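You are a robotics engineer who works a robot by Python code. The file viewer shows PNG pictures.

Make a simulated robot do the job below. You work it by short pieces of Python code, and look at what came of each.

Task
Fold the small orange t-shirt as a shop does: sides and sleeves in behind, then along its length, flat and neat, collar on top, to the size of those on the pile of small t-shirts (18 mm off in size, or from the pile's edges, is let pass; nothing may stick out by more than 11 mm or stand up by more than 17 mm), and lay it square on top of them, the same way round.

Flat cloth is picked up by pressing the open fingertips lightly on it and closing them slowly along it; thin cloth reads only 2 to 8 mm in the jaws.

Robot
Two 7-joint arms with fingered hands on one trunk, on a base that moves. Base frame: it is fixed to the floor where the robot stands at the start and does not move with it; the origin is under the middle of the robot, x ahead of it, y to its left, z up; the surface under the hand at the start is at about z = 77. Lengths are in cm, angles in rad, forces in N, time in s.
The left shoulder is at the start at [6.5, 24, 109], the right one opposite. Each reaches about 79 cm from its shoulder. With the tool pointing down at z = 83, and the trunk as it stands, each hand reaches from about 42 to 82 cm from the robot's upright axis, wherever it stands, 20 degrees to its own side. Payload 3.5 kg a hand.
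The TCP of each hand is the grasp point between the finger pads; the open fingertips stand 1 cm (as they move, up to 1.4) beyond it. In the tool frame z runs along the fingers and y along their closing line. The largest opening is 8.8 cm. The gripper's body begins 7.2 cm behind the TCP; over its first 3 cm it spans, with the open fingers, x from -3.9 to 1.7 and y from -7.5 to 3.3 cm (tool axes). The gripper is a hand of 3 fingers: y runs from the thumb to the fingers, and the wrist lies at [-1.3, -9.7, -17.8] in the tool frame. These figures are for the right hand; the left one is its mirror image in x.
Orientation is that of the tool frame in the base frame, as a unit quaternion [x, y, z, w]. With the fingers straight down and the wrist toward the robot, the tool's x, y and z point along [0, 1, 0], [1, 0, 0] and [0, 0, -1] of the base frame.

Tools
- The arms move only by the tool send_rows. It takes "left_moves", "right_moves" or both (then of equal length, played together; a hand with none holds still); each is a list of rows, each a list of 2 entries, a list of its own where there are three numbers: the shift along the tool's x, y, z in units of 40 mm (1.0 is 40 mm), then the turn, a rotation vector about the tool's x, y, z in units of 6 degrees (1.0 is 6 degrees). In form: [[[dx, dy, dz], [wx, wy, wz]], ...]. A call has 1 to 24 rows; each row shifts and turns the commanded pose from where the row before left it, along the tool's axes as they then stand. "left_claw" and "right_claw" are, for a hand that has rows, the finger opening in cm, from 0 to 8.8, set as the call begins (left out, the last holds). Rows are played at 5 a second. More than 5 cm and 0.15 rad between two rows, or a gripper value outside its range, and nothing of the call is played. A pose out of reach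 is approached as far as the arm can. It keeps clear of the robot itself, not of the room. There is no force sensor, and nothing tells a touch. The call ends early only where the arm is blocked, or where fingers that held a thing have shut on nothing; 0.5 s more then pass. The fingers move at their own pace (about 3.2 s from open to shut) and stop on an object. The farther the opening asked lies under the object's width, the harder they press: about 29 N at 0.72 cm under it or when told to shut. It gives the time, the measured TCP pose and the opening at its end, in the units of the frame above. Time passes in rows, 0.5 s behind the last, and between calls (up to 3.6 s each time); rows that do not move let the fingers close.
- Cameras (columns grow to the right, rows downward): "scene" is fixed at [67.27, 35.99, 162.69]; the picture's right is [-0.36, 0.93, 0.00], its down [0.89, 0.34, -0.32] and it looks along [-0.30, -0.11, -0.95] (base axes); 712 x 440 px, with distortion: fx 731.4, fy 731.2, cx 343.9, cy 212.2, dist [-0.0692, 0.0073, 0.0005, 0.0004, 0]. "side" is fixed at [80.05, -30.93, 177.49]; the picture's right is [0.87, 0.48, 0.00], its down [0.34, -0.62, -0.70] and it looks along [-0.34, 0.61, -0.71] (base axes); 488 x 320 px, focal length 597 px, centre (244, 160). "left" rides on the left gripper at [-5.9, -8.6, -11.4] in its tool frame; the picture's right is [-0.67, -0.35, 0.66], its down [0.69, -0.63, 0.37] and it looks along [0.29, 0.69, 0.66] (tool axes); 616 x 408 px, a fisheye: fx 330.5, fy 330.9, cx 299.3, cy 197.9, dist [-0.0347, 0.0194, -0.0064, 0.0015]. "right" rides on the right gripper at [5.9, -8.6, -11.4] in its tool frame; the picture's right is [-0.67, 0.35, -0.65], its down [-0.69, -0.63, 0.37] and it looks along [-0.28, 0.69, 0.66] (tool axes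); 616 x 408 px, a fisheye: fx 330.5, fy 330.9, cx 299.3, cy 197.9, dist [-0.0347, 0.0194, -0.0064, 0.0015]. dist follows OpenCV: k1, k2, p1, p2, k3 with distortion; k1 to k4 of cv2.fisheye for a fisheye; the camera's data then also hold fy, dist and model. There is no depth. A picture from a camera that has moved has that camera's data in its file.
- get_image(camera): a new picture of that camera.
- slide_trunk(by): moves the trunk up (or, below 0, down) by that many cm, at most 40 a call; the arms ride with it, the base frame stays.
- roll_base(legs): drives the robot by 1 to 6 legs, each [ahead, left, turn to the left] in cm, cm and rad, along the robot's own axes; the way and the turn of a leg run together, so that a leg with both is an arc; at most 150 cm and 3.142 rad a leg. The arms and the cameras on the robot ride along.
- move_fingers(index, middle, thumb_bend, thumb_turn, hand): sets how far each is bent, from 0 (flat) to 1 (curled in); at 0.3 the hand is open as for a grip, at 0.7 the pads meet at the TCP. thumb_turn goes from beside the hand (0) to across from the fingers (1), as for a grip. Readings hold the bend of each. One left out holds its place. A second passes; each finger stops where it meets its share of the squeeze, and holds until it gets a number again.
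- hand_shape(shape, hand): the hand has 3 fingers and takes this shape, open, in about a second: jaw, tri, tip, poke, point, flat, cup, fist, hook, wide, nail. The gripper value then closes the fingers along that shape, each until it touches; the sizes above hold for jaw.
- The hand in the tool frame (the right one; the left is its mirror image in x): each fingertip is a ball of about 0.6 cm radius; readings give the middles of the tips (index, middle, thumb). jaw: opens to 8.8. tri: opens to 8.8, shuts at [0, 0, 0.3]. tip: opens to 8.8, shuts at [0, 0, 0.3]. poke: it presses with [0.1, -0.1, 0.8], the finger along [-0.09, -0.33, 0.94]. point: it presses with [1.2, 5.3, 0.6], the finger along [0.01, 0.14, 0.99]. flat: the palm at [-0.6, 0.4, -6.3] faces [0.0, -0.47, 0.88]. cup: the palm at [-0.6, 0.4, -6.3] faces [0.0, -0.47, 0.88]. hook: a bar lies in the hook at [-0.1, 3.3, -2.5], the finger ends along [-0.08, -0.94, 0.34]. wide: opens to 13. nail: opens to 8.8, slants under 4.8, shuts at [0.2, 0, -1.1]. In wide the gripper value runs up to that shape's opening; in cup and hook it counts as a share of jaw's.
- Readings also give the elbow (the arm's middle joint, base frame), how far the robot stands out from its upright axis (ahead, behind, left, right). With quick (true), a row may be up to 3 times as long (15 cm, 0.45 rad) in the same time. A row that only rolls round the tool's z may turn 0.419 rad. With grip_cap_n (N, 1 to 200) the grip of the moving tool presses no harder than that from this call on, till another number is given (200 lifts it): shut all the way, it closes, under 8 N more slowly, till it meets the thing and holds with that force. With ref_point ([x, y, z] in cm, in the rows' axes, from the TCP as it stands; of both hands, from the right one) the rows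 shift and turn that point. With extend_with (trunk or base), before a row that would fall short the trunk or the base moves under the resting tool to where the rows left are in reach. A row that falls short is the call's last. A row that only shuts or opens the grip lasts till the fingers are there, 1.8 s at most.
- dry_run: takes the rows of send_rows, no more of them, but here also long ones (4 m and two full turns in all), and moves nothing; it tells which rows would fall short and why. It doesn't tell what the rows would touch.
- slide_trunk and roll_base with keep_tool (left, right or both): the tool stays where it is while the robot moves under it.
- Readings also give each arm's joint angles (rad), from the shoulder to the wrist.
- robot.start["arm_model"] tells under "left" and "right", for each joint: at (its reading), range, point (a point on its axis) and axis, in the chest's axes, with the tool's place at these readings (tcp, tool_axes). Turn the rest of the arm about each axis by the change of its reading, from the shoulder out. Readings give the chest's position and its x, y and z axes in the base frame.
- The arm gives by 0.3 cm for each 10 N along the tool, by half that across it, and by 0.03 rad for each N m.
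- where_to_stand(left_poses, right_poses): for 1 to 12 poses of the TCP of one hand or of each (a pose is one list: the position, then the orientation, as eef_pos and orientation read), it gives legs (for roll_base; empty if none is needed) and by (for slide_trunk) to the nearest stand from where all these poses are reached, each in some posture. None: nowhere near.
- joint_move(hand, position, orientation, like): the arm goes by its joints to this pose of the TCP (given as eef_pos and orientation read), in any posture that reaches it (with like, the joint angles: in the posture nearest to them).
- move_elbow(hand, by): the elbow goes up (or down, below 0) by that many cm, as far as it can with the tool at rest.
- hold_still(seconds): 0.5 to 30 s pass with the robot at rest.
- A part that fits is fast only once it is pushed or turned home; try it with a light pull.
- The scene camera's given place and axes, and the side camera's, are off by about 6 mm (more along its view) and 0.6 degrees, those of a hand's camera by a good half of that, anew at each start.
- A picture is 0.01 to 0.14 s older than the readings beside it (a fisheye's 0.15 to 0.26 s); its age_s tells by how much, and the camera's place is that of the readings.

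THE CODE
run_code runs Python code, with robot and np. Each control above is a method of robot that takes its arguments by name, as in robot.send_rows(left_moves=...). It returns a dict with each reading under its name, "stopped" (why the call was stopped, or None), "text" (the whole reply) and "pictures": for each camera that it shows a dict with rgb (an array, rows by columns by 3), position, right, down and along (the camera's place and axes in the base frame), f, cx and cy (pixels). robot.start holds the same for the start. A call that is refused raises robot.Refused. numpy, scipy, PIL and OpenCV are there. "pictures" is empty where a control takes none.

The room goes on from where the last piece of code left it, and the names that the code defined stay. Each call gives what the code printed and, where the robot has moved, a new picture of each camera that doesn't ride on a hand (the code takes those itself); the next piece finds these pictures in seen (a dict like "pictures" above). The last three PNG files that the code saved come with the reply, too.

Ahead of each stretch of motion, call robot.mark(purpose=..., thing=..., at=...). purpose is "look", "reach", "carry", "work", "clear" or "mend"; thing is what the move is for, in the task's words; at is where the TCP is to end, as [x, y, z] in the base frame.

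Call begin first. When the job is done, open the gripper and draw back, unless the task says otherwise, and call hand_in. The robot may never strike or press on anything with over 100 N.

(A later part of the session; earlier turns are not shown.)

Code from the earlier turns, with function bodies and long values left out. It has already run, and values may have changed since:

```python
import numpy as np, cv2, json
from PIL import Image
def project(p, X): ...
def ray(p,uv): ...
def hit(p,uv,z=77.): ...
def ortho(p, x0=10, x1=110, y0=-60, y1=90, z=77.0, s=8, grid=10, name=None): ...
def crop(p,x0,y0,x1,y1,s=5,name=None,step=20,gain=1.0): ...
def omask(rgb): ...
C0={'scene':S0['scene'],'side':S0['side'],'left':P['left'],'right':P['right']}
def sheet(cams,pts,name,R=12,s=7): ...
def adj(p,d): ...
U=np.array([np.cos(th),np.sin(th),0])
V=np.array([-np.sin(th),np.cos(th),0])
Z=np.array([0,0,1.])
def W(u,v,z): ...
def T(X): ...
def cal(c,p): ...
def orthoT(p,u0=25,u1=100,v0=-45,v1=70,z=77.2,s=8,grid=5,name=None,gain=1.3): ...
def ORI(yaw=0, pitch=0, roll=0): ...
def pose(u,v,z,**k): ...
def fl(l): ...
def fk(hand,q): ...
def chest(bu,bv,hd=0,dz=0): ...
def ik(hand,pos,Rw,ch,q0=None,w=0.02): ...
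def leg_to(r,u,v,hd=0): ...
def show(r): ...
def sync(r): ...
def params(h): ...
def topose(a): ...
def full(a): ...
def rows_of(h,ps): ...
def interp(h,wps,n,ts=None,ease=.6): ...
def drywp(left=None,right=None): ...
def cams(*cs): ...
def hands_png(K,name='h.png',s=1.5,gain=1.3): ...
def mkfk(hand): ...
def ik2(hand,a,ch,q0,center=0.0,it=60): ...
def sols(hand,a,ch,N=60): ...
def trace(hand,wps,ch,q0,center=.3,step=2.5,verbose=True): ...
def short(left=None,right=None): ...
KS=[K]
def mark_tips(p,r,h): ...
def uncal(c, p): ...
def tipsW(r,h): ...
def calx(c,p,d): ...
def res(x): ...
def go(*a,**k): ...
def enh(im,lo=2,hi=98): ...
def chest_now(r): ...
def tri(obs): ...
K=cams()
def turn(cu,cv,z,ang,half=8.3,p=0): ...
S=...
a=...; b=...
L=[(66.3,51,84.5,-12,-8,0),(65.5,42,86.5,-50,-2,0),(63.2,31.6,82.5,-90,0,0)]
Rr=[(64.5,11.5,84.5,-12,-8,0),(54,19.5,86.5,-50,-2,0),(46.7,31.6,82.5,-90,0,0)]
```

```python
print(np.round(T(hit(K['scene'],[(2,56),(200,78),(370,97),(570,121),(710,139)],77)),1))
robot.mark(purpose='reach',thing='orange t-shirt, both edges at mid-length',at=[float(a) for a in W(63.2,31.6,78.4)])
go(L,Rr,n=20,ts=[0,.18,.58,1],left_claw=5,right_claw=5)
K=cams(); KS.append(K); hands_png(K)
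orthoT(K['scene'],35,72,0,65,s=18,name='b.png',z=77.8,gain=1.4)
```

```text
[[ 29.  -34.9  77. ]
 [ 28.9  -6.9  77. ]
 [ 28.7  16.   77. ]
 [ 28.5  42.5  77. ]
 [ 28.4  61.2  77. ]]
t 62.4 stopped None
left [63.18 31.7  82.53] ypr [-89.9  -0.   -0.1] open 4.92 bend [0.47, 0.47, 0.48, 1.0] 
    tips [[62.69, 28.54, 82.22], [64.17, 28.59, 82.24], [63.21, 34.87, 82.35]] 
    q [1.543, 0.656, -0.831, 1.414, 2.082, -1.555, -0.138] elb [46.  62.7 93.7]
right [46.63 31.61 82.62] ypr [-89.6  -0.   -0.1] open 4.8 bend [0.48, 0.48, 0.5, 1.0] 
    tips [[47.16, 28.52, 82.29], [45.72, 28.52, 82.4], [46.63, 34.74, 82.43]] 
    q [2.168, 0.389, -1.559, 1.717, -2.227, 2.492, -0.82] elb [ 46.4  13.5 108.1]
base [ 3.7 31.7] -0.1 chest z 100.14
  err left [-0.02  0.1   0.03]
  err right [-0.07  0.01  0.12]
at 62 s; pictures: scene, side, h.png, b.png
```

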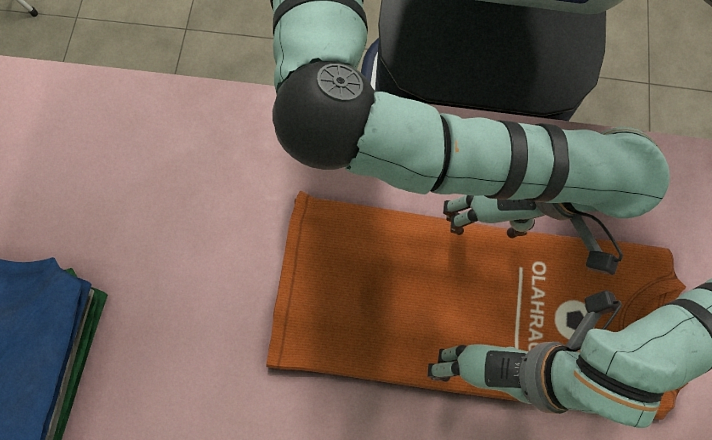

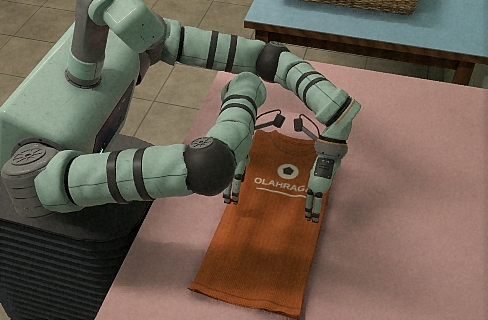

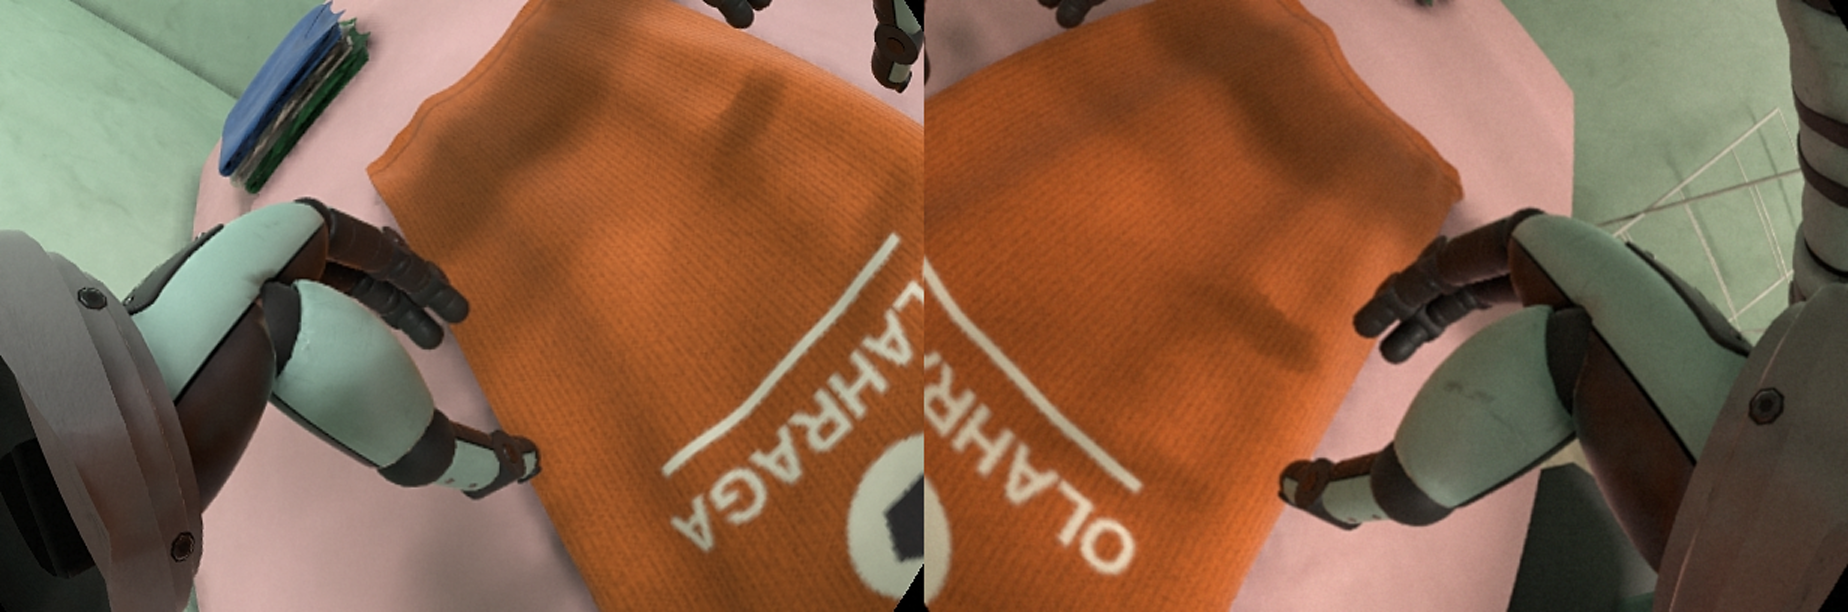

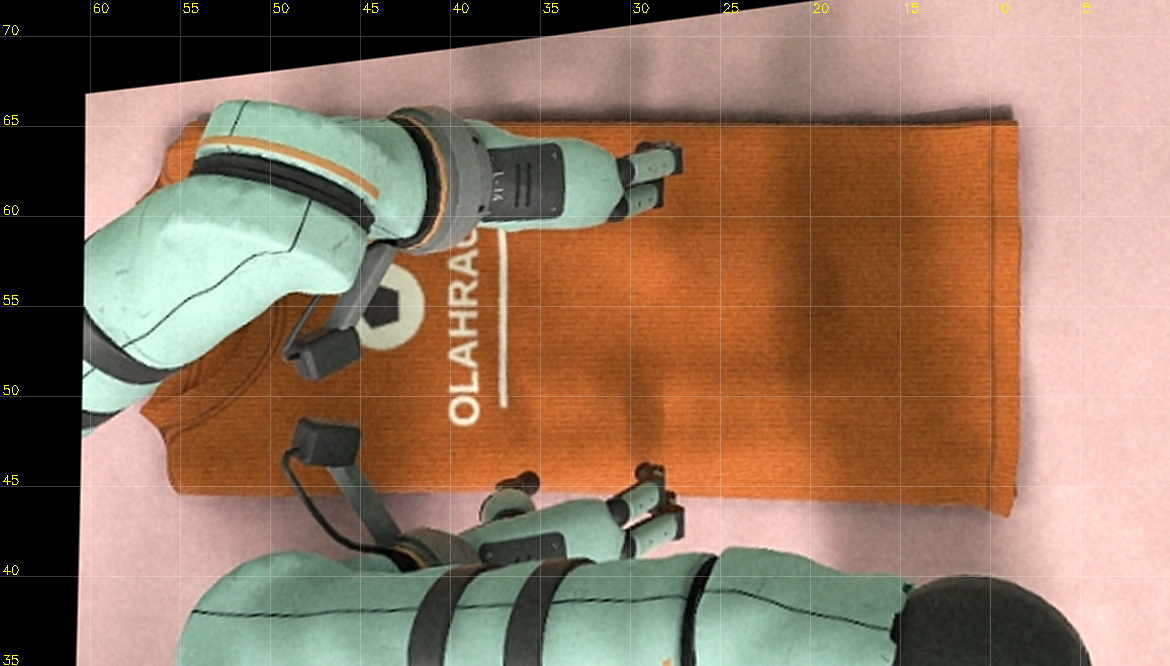

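```python
def planeV(p,v,u0,u1,z0,z1,s=30,gain=1.6):
    us=u1-(np.arange(int((u1-u0)*s))+.5)/s; zs=z1-(np.arange(int((z1-z0)*s))+.5)/s
    Uu,Zz=np.meshgrid(us,zs); uv=project(p,Uu[...,None]*U+v*V+Zz[...,None]*Z).astype(np.float32)
    im=np.clip(cv2.remap(p['rgb'],uv[...,0],uv[...,1],cv2.INTER_CUBIC)*gain,0,255).astype(np.uint8)
    for u in range(int(u0)+1,int(u1)+1):
        c=int((u1-u)*s); cv2.line(im,(c,0),(c,im.shape[0] if u%5==0 else 10),(255,255,0),1)
        if u%5==0: cv2.putText(im,str(u),(c+2,24),0,.5,(255,255,0),1)
    for z in range(int(z0)+1,int(z1)+1):
        c=int((z1-z)*s); cv2.line(im,(0,c),(10,c),(255,255,0),1); cv2.putText(im,str(z),(12,c+4),0,.4,(255,255,0),1)
    return im
K0={c:cal(c,p) for c,p in C0.items()}
Image.fromarray(np.vstack([planeV(K['left'],-13.2,52,88,75,90),planeV(K0['left'],-13.2,52,88,75,85)])).save('a.png')
a=orthoT(K0['right'],50,90,-40,-5,z=82.6,s=20,gain=1.8);b=orthoT(K['left'],50,90,-40,-5,z=82.6,s=20,gain=1.6);c=orthoT(K['scene'],50,90,-40,-5,z=82.6,s=20,gain=1.6)
Image.fromarray(np.hstack([a,b,c])).save('b.png')
```

```text
at 62 s; pictures: a.png
```

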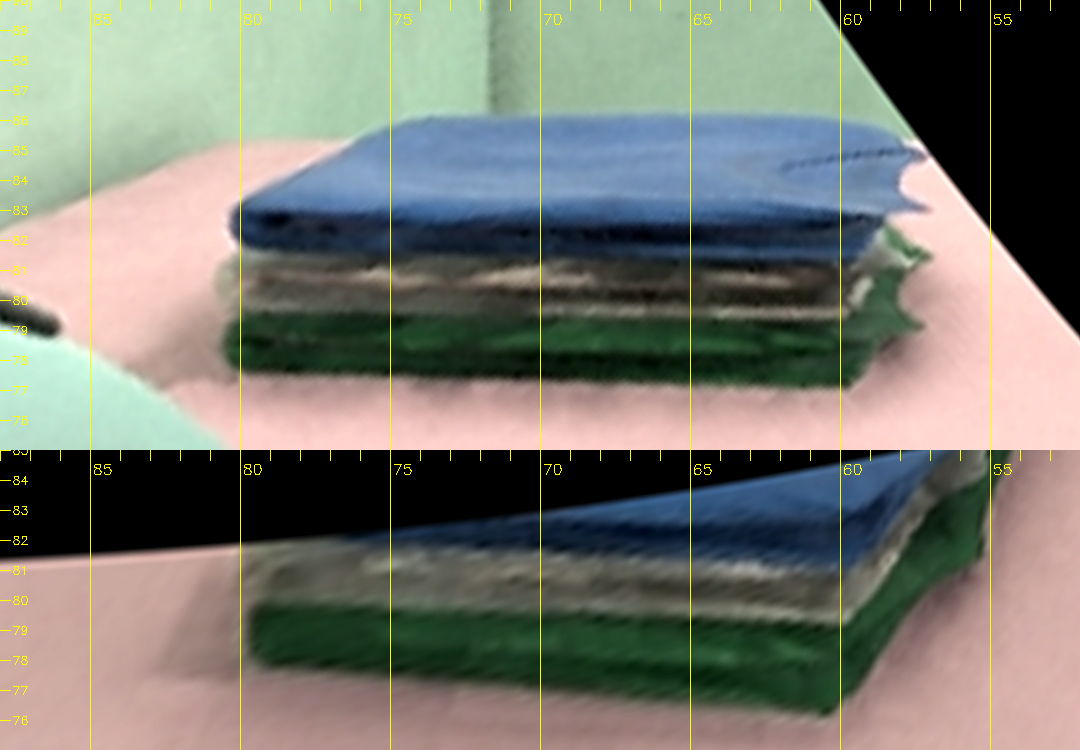

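View /workdir/runs/start0/b.png

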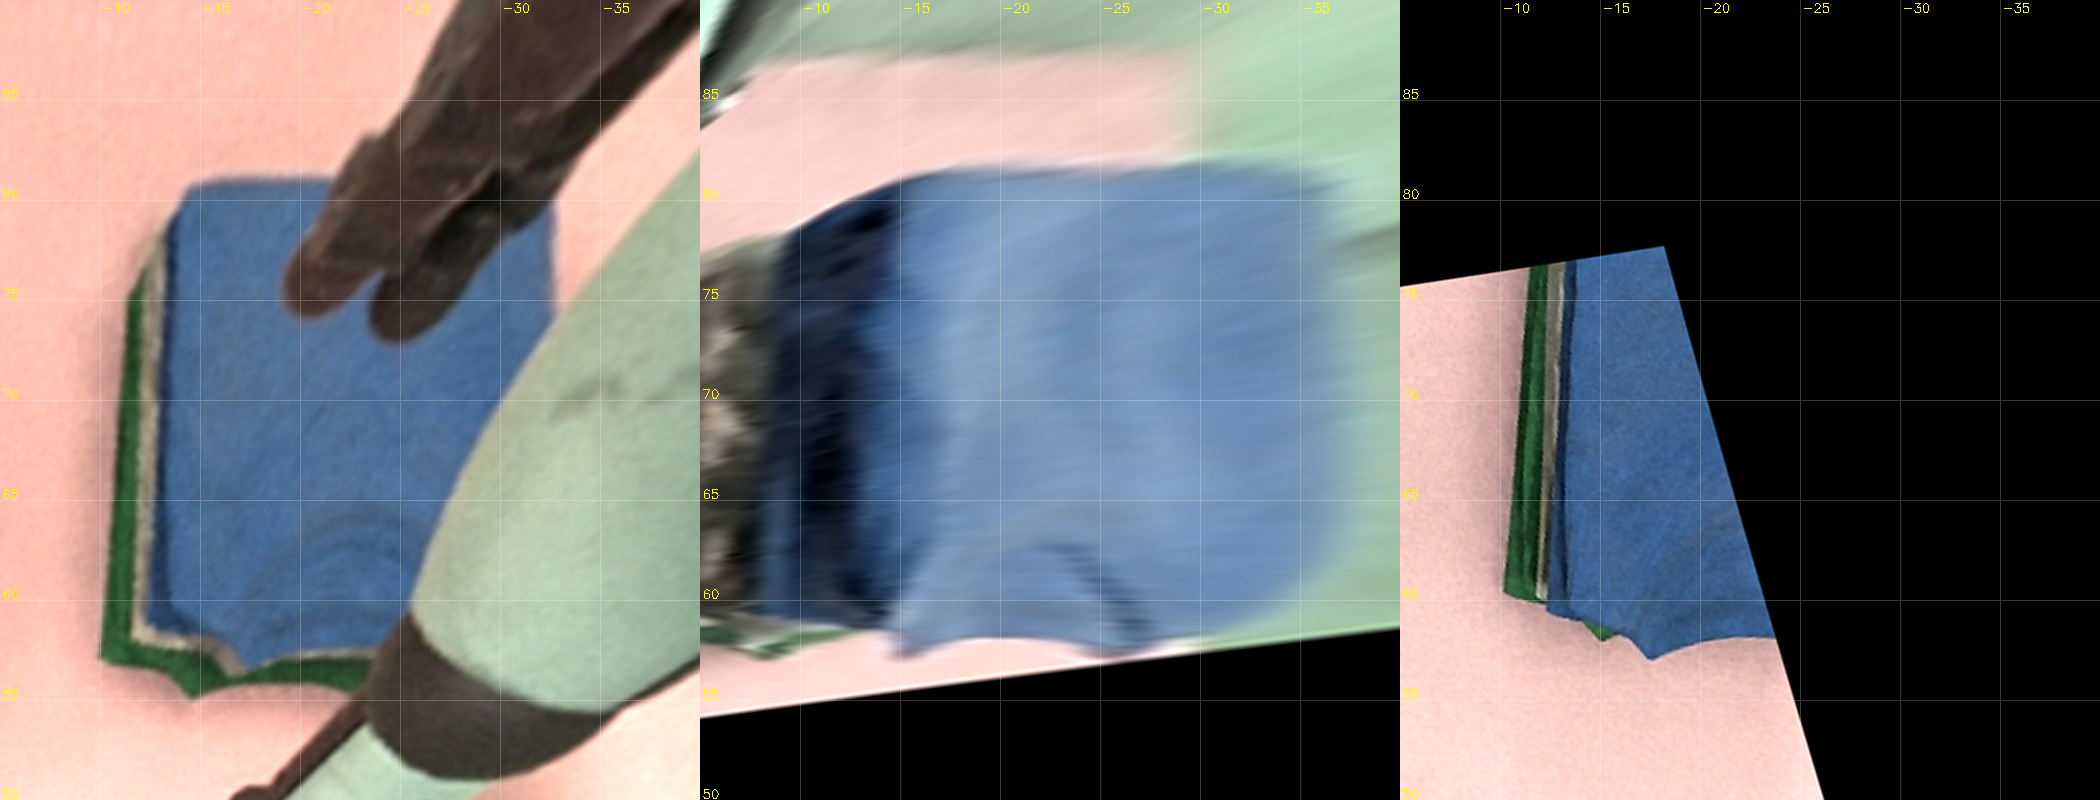

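```python
go([(63.25,32.05,80.5,-90,0,0),(63.25,32.05,78.1,-90,0,0)],[(46.7,32.1,80.5,-90,0,0),(46.7,32.1,78.05,-90,0,0)],n=7,ease=.9)
K=cams('left','right'); hands_png(K)
```

```text
t 64.1 stopped None
left [63.22 32.15 78.38] ypr [-89.9   0.2   0.1] open 4.94 bend [0.47, 0.47, 0.48, 1.0] 
    tips [[62.74, 28.99, 78.08], [64.22, 29.04, 78.1], [63.4, 35.4, 78.09]] 
    q [1.459, 0.639, -0.833, 1.405, 2.011, -1.501, -0.211] elb [45.3 63.  91.2]
right [46.6  32.11 78.29] ypr [-89.6   0.1  -0. ] open 4.82 bend [0.48, 0.48, 0.49, 1.0] 
    tips [[47.07, 29.1, 78.0], [45.69, 29.02, 78.08], [46.6, 35.24, 78.09]] 
    q [2.079, 0.333, -1.595, 1.682, -2.265, 2.426, -0.754] elb [ 46.8  14.4 104.9]
base [ 3.7 31.7] -0.1 chest z 100.18
  err left [-0.03  0.1   0.28]
  err right [-0.1   0.01  0.24]
at 64 s; pictures: scene, side, h.png
```

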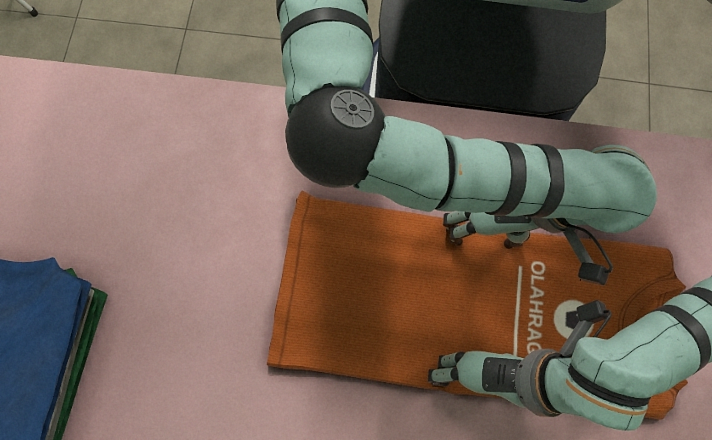

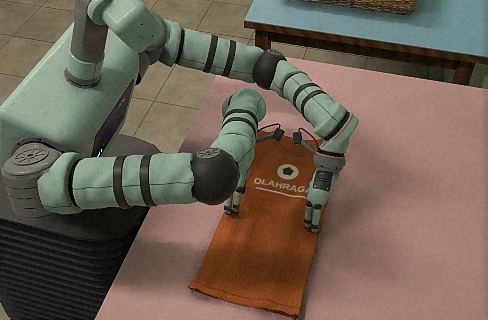

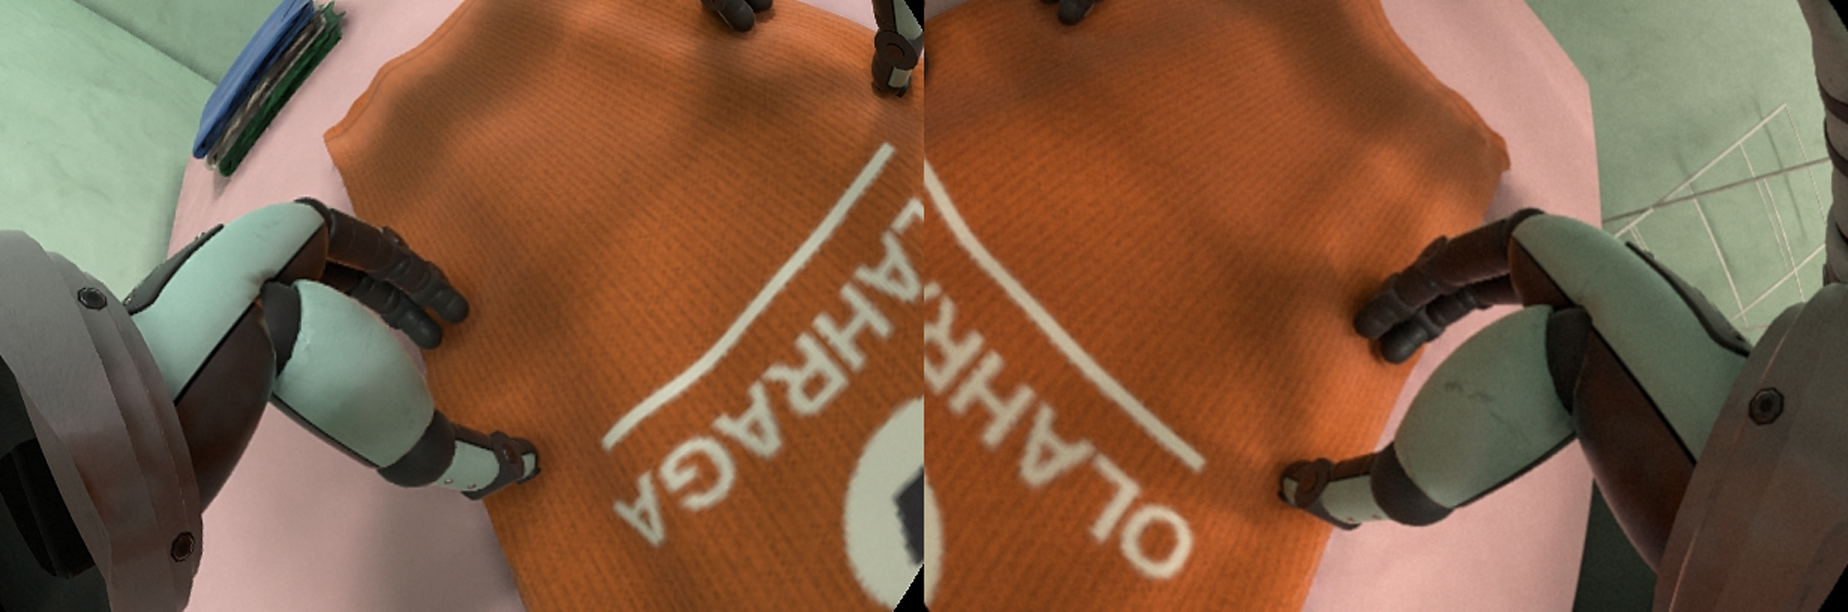

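```python
robot.mark(purpose='work',thing='orange t-shirt, folded along its length',at=[float(a) for a in W(63.3,37,105)])
go([(63.25,32.3,78.08,-90,0,0),(63.25,34.3,78.08,-90,0,0)],[(46.7,32.35,77.92,-90,0,0),(46.7,34.35,77.92,-90,0,0)],n=9,ease=0,hold=4,ts=[0,.11,1],left_claw=0,right_claw=0)
K=cams(); hands_png(K)
crop(K['side'],170,100,370,320,5,'a.png',gain=1.6)
```

```text
t 67.3 stopped None
left [63.25 34.32 78.4 ] ypr [-89.9   0.1  -0. ] open 0.0 bend [0.69, 0.71, 0.67, 1.0] 
    tips [[62.57, 33.98, 77.99], [64.33, 33.79, 78.11], [63.33, 35.42, 78.18]] 
    q [1.435, 0.688, -0.815, 1.429, 2.04, -1.517, -0.232] elb [44.8 64.5 91.2]
right [46.61 34.32 78.31] ypr [-89.7  -0.2   0. ] open 0.06 bend [0.7, 0.69, 0.68, 1.0] 
    tips [[47.07, 33.61, 78.01], [45.38, 33.59, 77.94], [46.59, 35.05, 78.11]] 
    q [2.098, 0.265, -1.595, 1.593, -2.25, 2.423, -0.775] elb [ 46.4  16.4 104.8]
base [ 3.7 31.7] -0.1 chest z 100.16
  err left [0.   0.02 0.32]
  err right [-0.09 -0.03  0.39]
at 69 s; pictures: scene, side, h.png, a.png
```

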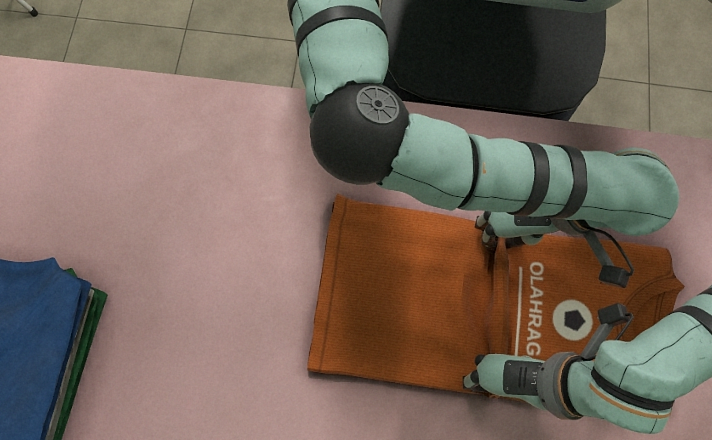

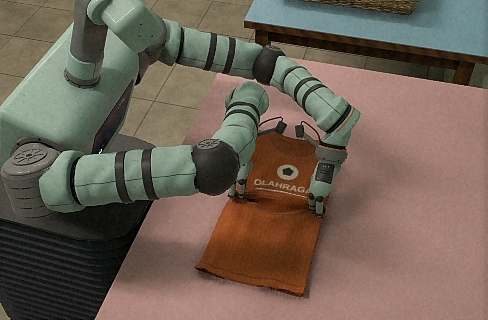

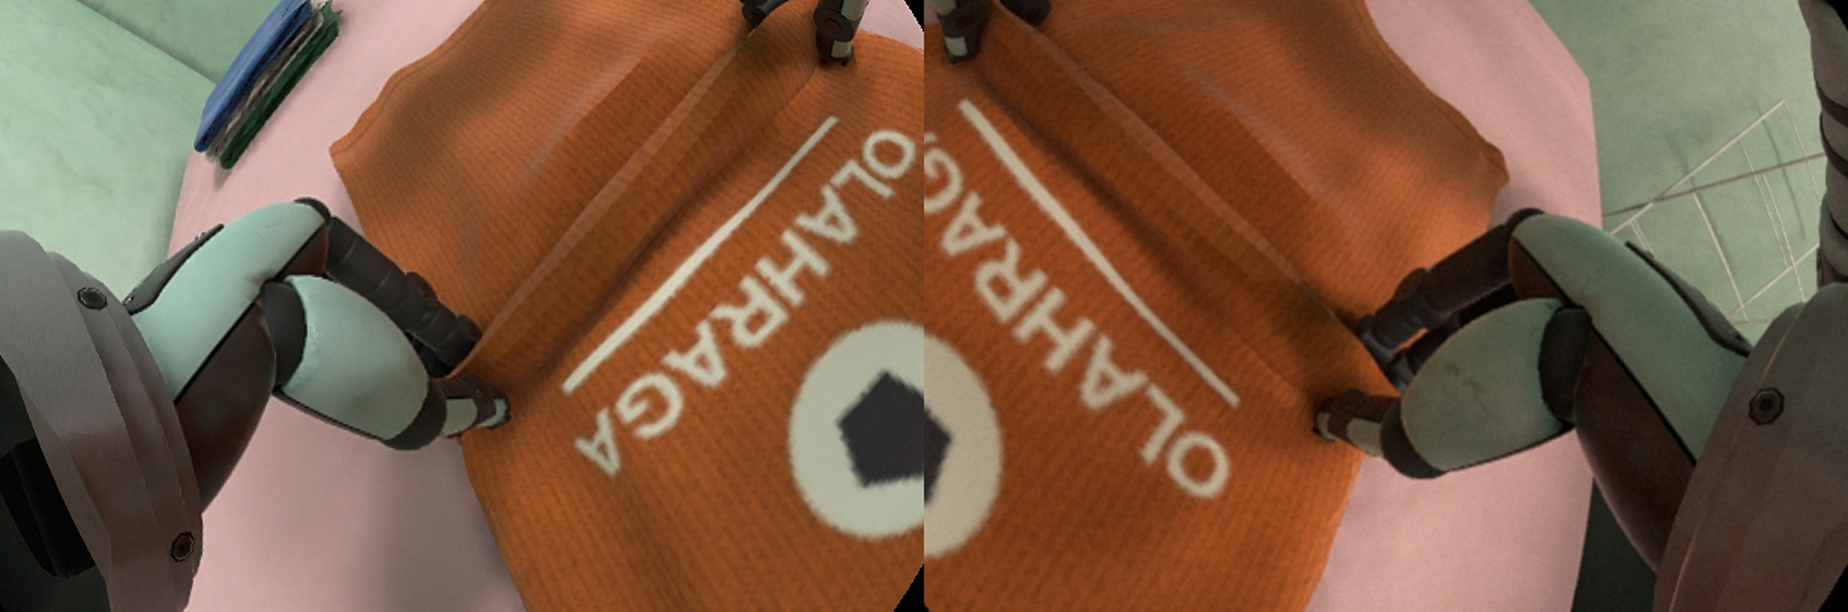

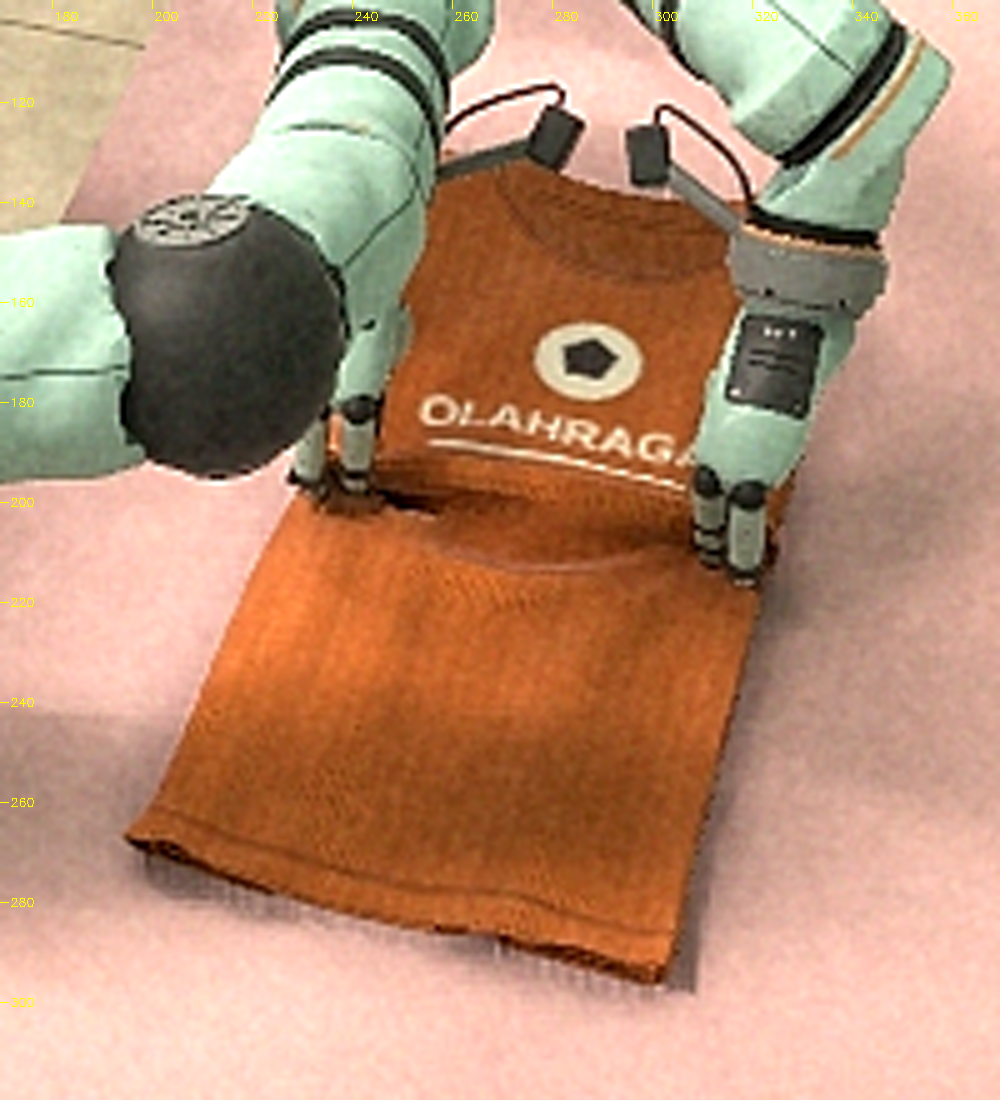

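```python
for vv in(36,38,40,42):
    S=[turn(55,35,82,-90,8.45),turn(55,vv-1,90,-90,8.45),turn(55,vv,104,-90,8.45),turn(55,vv-3,108,-60,8.45),turn(56,31.6,110.5,0,8.45)]
    print(vv,short([s[0] for s in S],[s[1] for s in S]))
S=[turn(54.97,34.6,80.5,-90,8.35),turn(54.97,38.5,88.5,-90,8.45)]
d=go([s[0] for s in S],[s[1] for s in S],n=10,dry=True)
if 'every row' in d['text']:
    go([s[0] for s in S],[s[1] for s in S],n=10,ease=.6)
    K=cams(); hands_png(K)
    crop(K['side'],170,60,400,300,5,'a.png',gain=1.6)
```

```text
36 every row is in reach
38 every row is in reach
40 right hand would fall short: row 3 (row 3: the arm would meet the robot's body; short by 0.9 cm and 0.0 rad; another posture of th
42 right hand would fall short: row 2, 3, 4 (row 2: the arm would meet the robot's body; short by 3.6 cm and 0.0 rad; another posture
every row is in reach
left fingertips at the last pose, as now bent (base frame): [[52.1, 51.8, 88.1], [53.7, 52.1, 88.2], [52.5, 53.3, 88.2]]
right fingertips at the last pose, as now bent (base frame): [[36.8, 47.6, 88.3], [35.3, 47.3, 88.3], [36.0, 49.0, 88.5]]
t 75.1 stopped None
left [63.35 38.52 88.48] ypr [-89.9  -0.   -0.1] open 0.0 bend [0.69, 0.7, 0.68, 1.0] 
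    tips [[62.67, 38.18, 88.07], [64.33, 38.15, 88.21], [63.43, 39.62, 88.26]] 
    q [1.585, 0.843, -0.773, 1.466, 2.292, -1.689, -0.126] elb [45.  67.4 97.2]
right [46.41 38.48 88.66] ypr [-89.7  -0.2  -0.1] open 0.0 bend [0.7, 0.68, 0.69, 1.0] 
    tips [[46.88, 37.77, 88.36], [45.3, 37.78, 88.25], [46.39, 39.21, 88.46]] 
    q [2.395, 0.218, -1.587, 1.419, -2.084, 2.541, -0.99] elb [ 42.8  20.  113. ]
base [ 3.7 31.7] -0.1 chest z 100.13
  err left [-0.07  0.02 -0.02]
  err right [-0.11 -0.02  0.16]
at 75 s; pictures: scene, side, h.png, a.png
```

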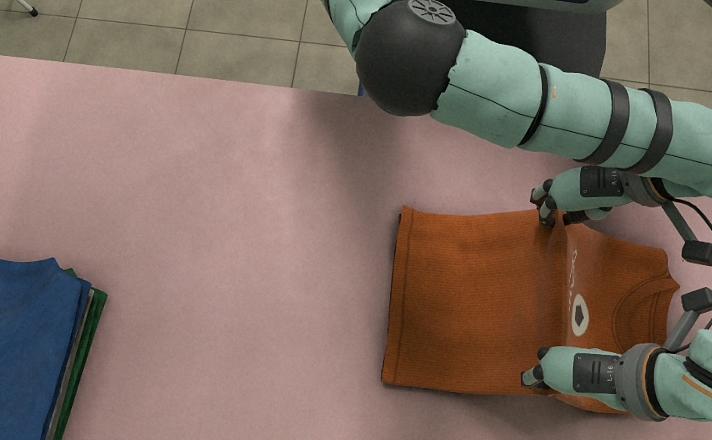

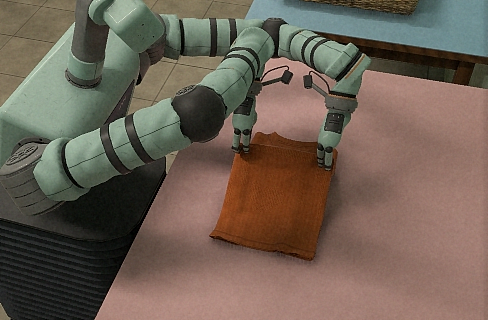

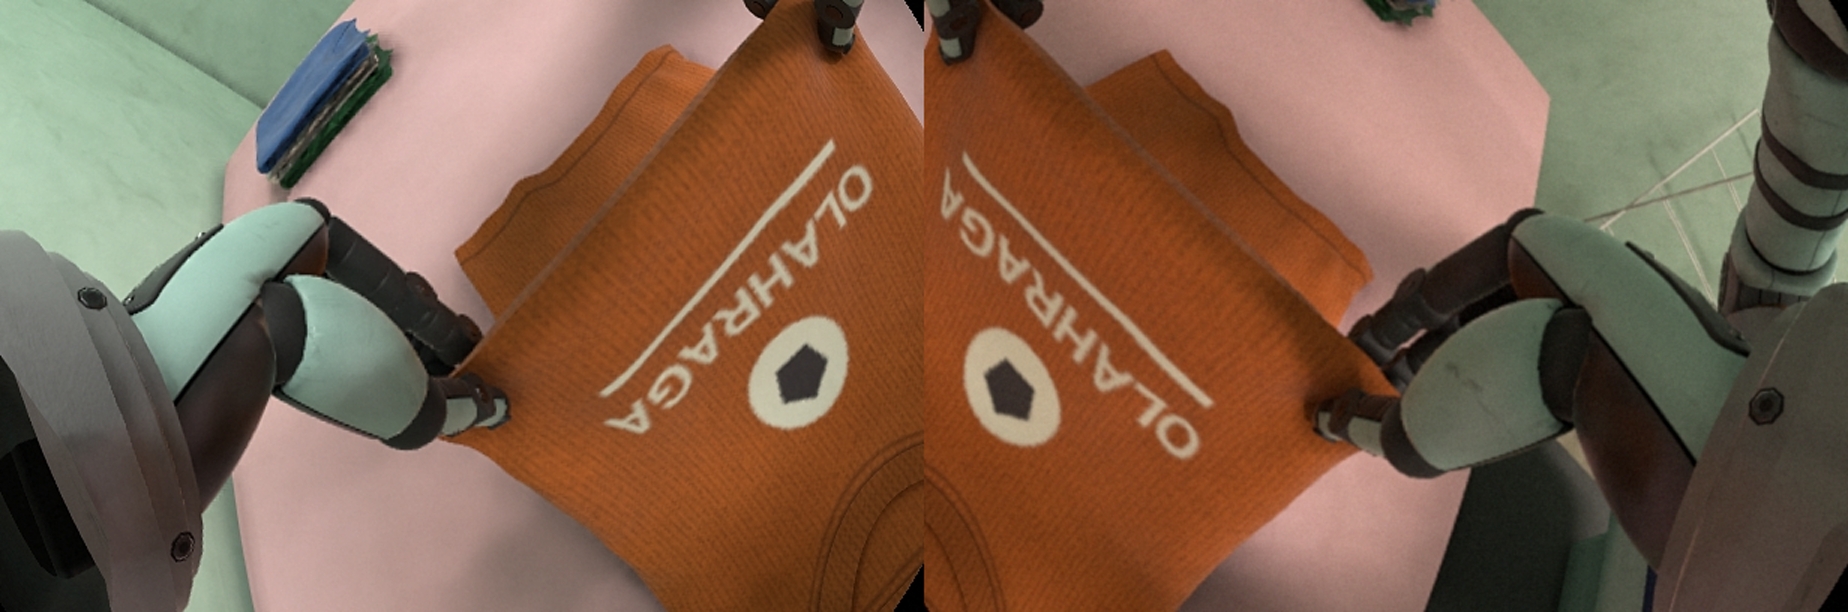

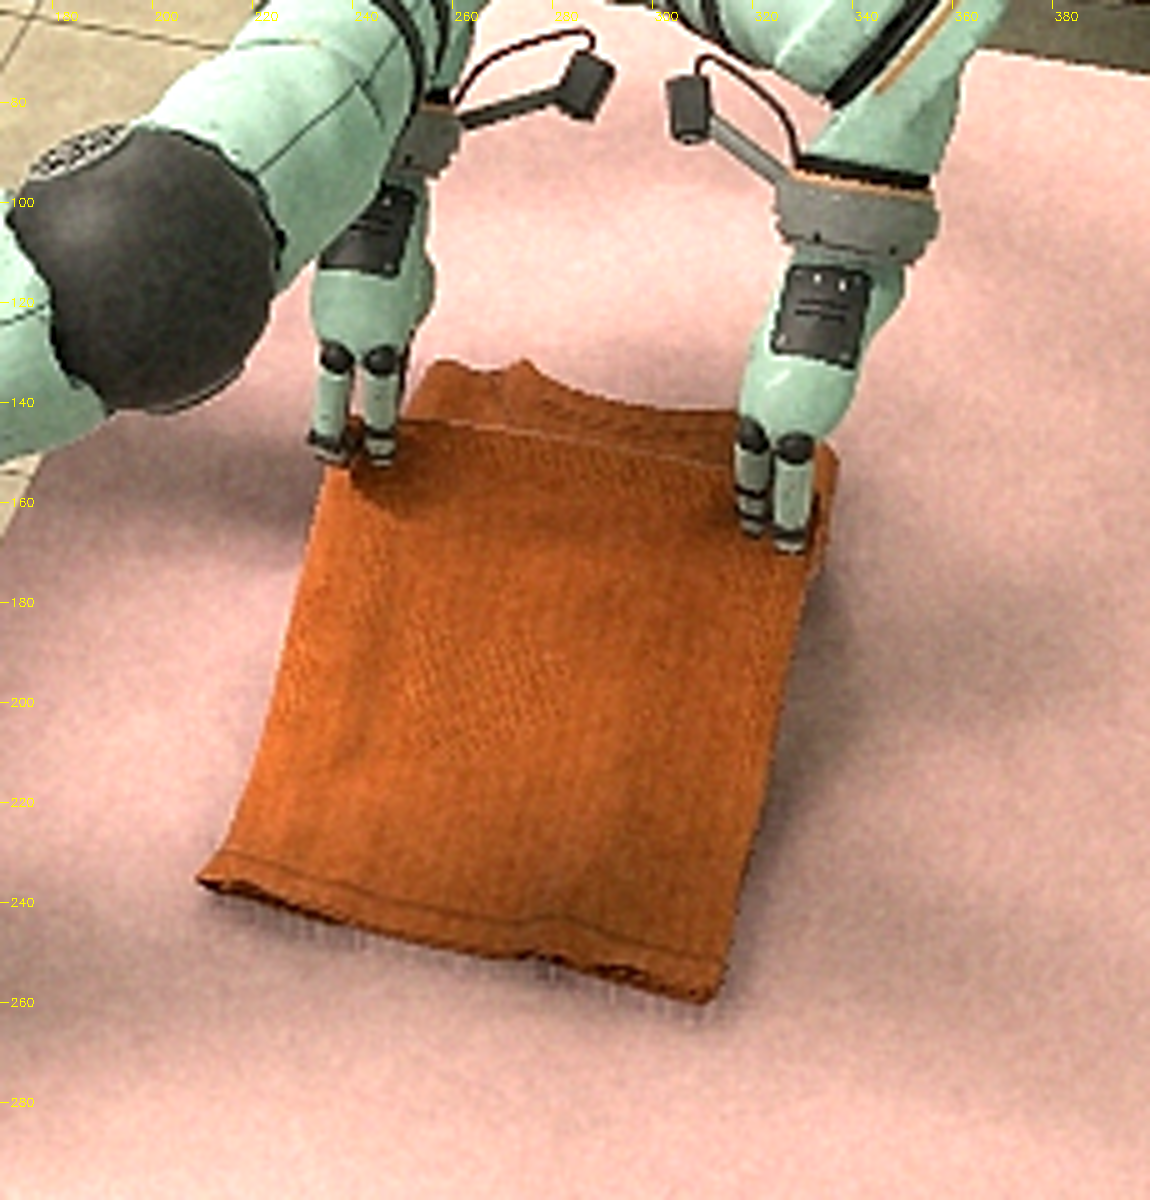

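```python
S=[turn(54.97,38.3,96,-90,8.45),turn(54.97,37,103.5,-90,8.45)]
d=go([s[0] for s in S],[s[1] for s in S],n=12,dry=True)
if 'every row' in d['text']:
    go([s[0] for s in S],[s[1] for s in S],n=12,ease=.6)
    K=cams(); hands_png(K)
    crop(K['side'],170,20,400,260,5,'a.png',gain=1.6)
```

```text
every row is in reach
left fingertips at the last pose, as now bent (base frame): [[52.5, 50.4, 103.1], [54.1, 50.6, 103.2], [52.9, 51.9, 103.2]]
right fingertips at the last pose, as now bent (base frame): [[37.2, 46.1, 103.4], [35.7, 45.8, 103.3], [36.4, 47.5, 103.5]]
t 78.2 stopped None
left [ 63.4  37.  103.5] ypr [-89.9   0.1  -0.1] open 0.0 bend [0.69, 0.7, 0.68, 1.0] 
    tips [[62.72, 36.66, 103.09], [64.38, 36.62, 103.23], [63.48, 38.1, 103.28]] 
    q [1.95, 0.808, -0.815, 1.21, 2.569, -1.936, 0.033] elb [ 45.9  63.3 107.1]
right [ 46.49  36.83 103.64] ypr [-89.7  -0.3  -0.2] open 0.0 bend [0.69, 0.68, 0.69, 1.0] 
    tips [[46.96, 36.13, 103.34], [45.38, 36.14, 103.23], [46.47, 37.56, 103.44]] 
    q [2.847, 0.302, -1.85, 1.26, -1.854, 2.683, -1.48] elb [ 34.5  19.6 124.2]
base [ 3.7 31.7] -0.1 chest z 100.25
  err left [-0.02  0.    0.  ]
  err right [-0.03 -0.17  0.14]
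at 80 s; pictures: scene, side, h.png, a.png
```

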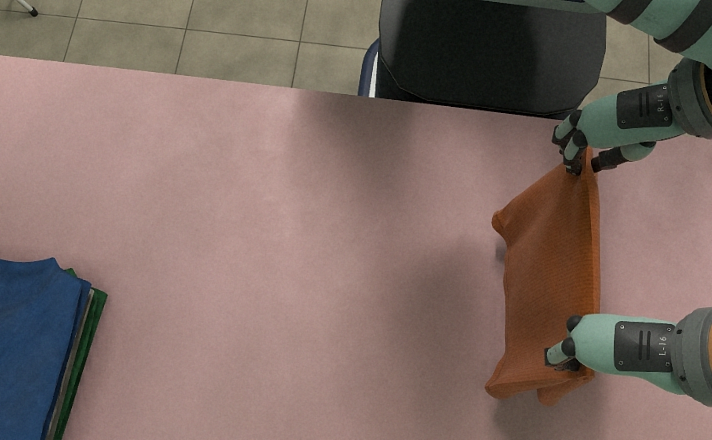

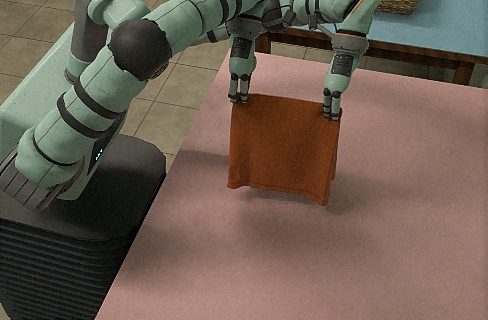

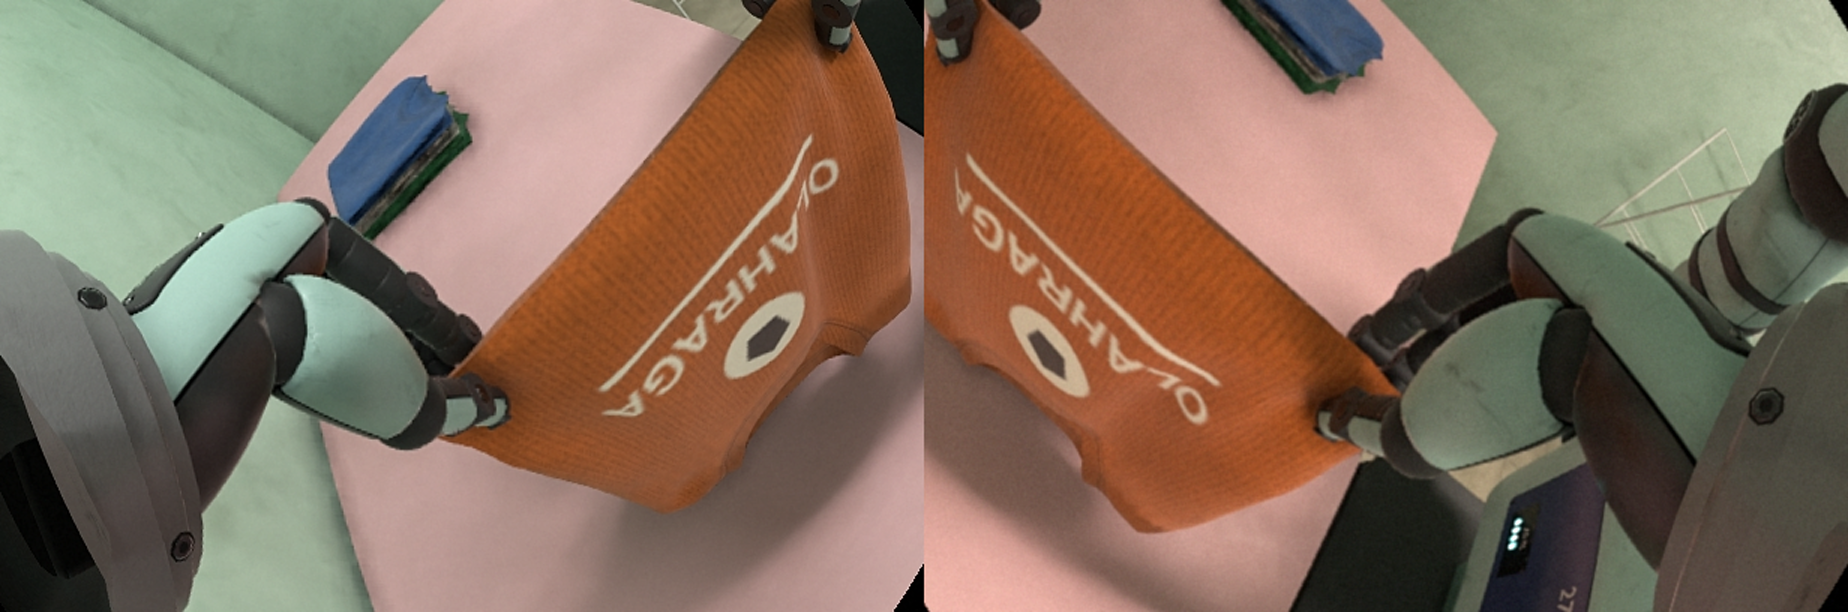

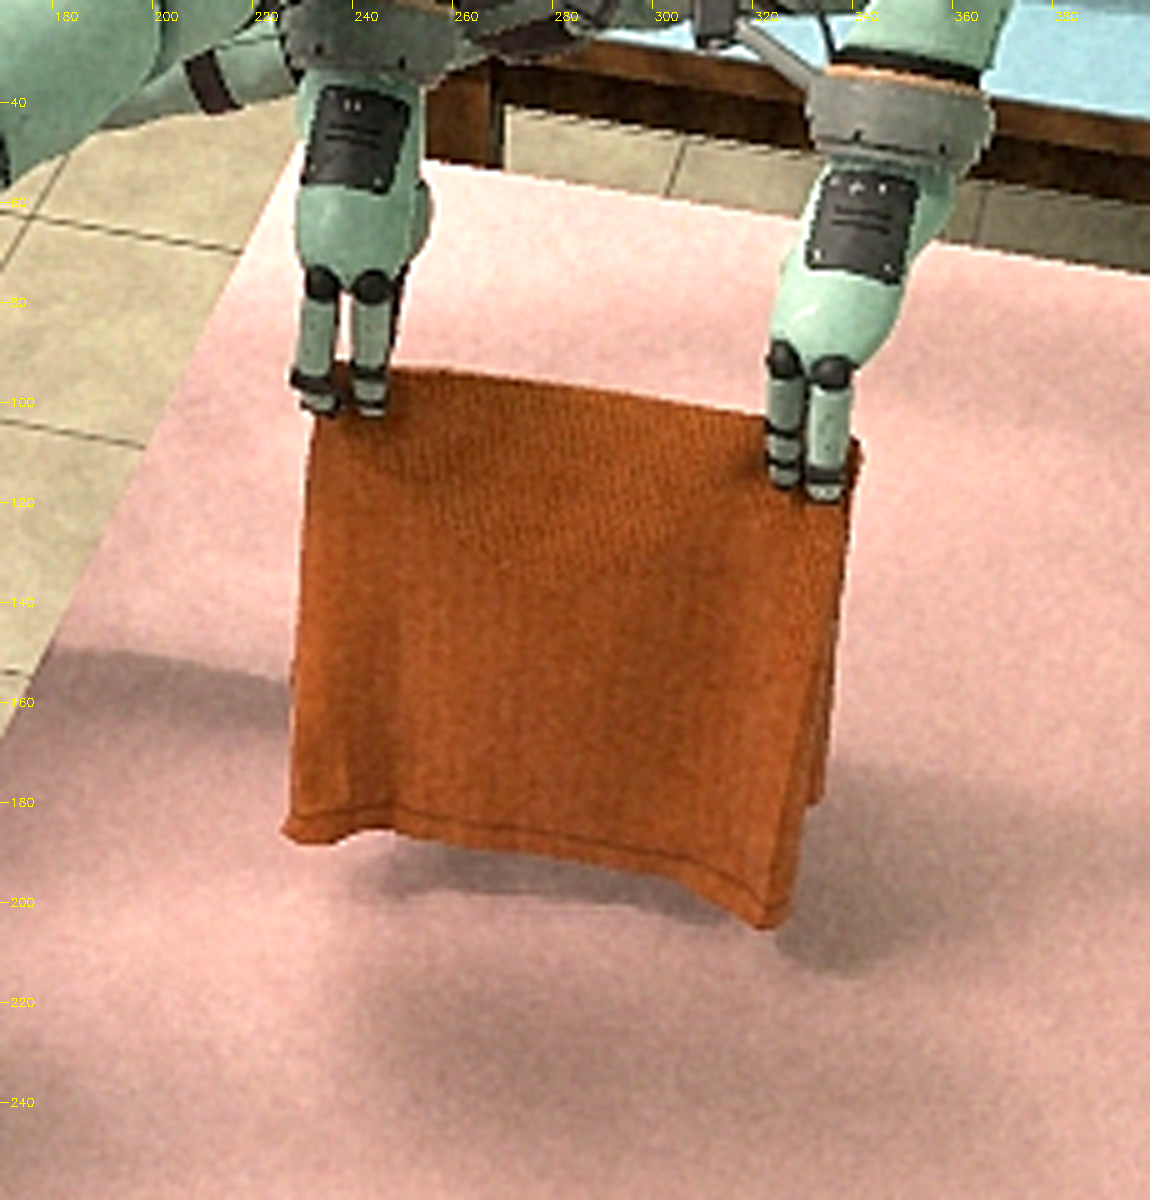

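```python
KS.append(K)
robot.mark(purpose='carry',thing='orange t-shirt onto the pile of small t-shirts',at=[float(a) for a in W(79.3,-14.6,85)])
ss=np.linspace(0,1,9)[1:]
S=[turn(54.97-2*s,37-5.3*s,103.5+5.5*s,-90+90*s,8.45) for s in ss]
d=go([s[0] for s in S],[s[1] for s in S],n=22,dry=True,ts=np.r_[0,ss],ease=.8)
if 'every row' in d['text']:
    go([s[0] for s in S],[s[1] for s in S],n=22,ts=np.r_[0,ss],ease=.8)
    K=cams(); hands_png(K)
    crop(K['side'],130,20,400,300,4,'a.png',gain=1.6)
    for du in(0,1):
      for p in(0,6,12):
        S=[turn(55+du,31.7,107,0,8.45),turn(68+du,31.7,94,0,8.45,p/2),turn(79.5+du,31.7,85,0,8.45,p),turn(81+du,31.7,86.5,0,8.45,p),turn(78+du,31.7,94,0,8.45,p)]
        print(du,p,short([s[0] for s in S],[s[1] for s in S]))
```

```text
every row is in reach
left fingertips at the last pose, as now bent (base frame): [[42.6, 50.9, 108.6], [42.3, 52.5, 108.7], [41.0, 51.3, 108.7]]
right fingertips at the last pose, as now bent (base frame): [[46.7, 35.5, 108.8], [47.1, 34.0, 108.7], [45.3, 34.7, 108.9]]
t 85.4 stopped None
left [ 52.95  40.17 109.04] ypr [-0.2 -0.3  0. ] open 0.0 bend [0.7, 0.7, 0.68, 1.0] 
    tips [[53.21, 39.73, 108.76], [53.46, 41.26, 108.65], [51.93, 40.7, 108.78]] 
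    q [2.527, 1.143, -1.34, 1.929, 2.337, -1.979, 1.997] elb [ 36.6  68.6 120.3]
right [ 53.    23.15 109.13] ypr [-0.  -0.2  0. ] open 0.0 bend [0.67, 0.71, 0.69, 0.99] 
    tips [[53.8, 23.71, 108.76], [53.27, 22.15, 108.8], [52.34, 23.67, 108.97]] 
    q [2.644, 1.141, -1.491, 1.922, -1.997, 1.855, -2.391] elb [ 35.   -5.3 122.1]
base [ 3.7 31.7] -0.1 chest z 100.31
  err left [-0.02  0.02  0.04]
  err right [ 0.03 -0.1   0.13]
0 0 every row is in reach
0 6 every row is in reach
0 12 every row is in reach
1 0 every row is in reach
1 6 every row is in reach
1 12 every row is in reach
at 87 s; pictures: scene, side, h.png, a.png
```

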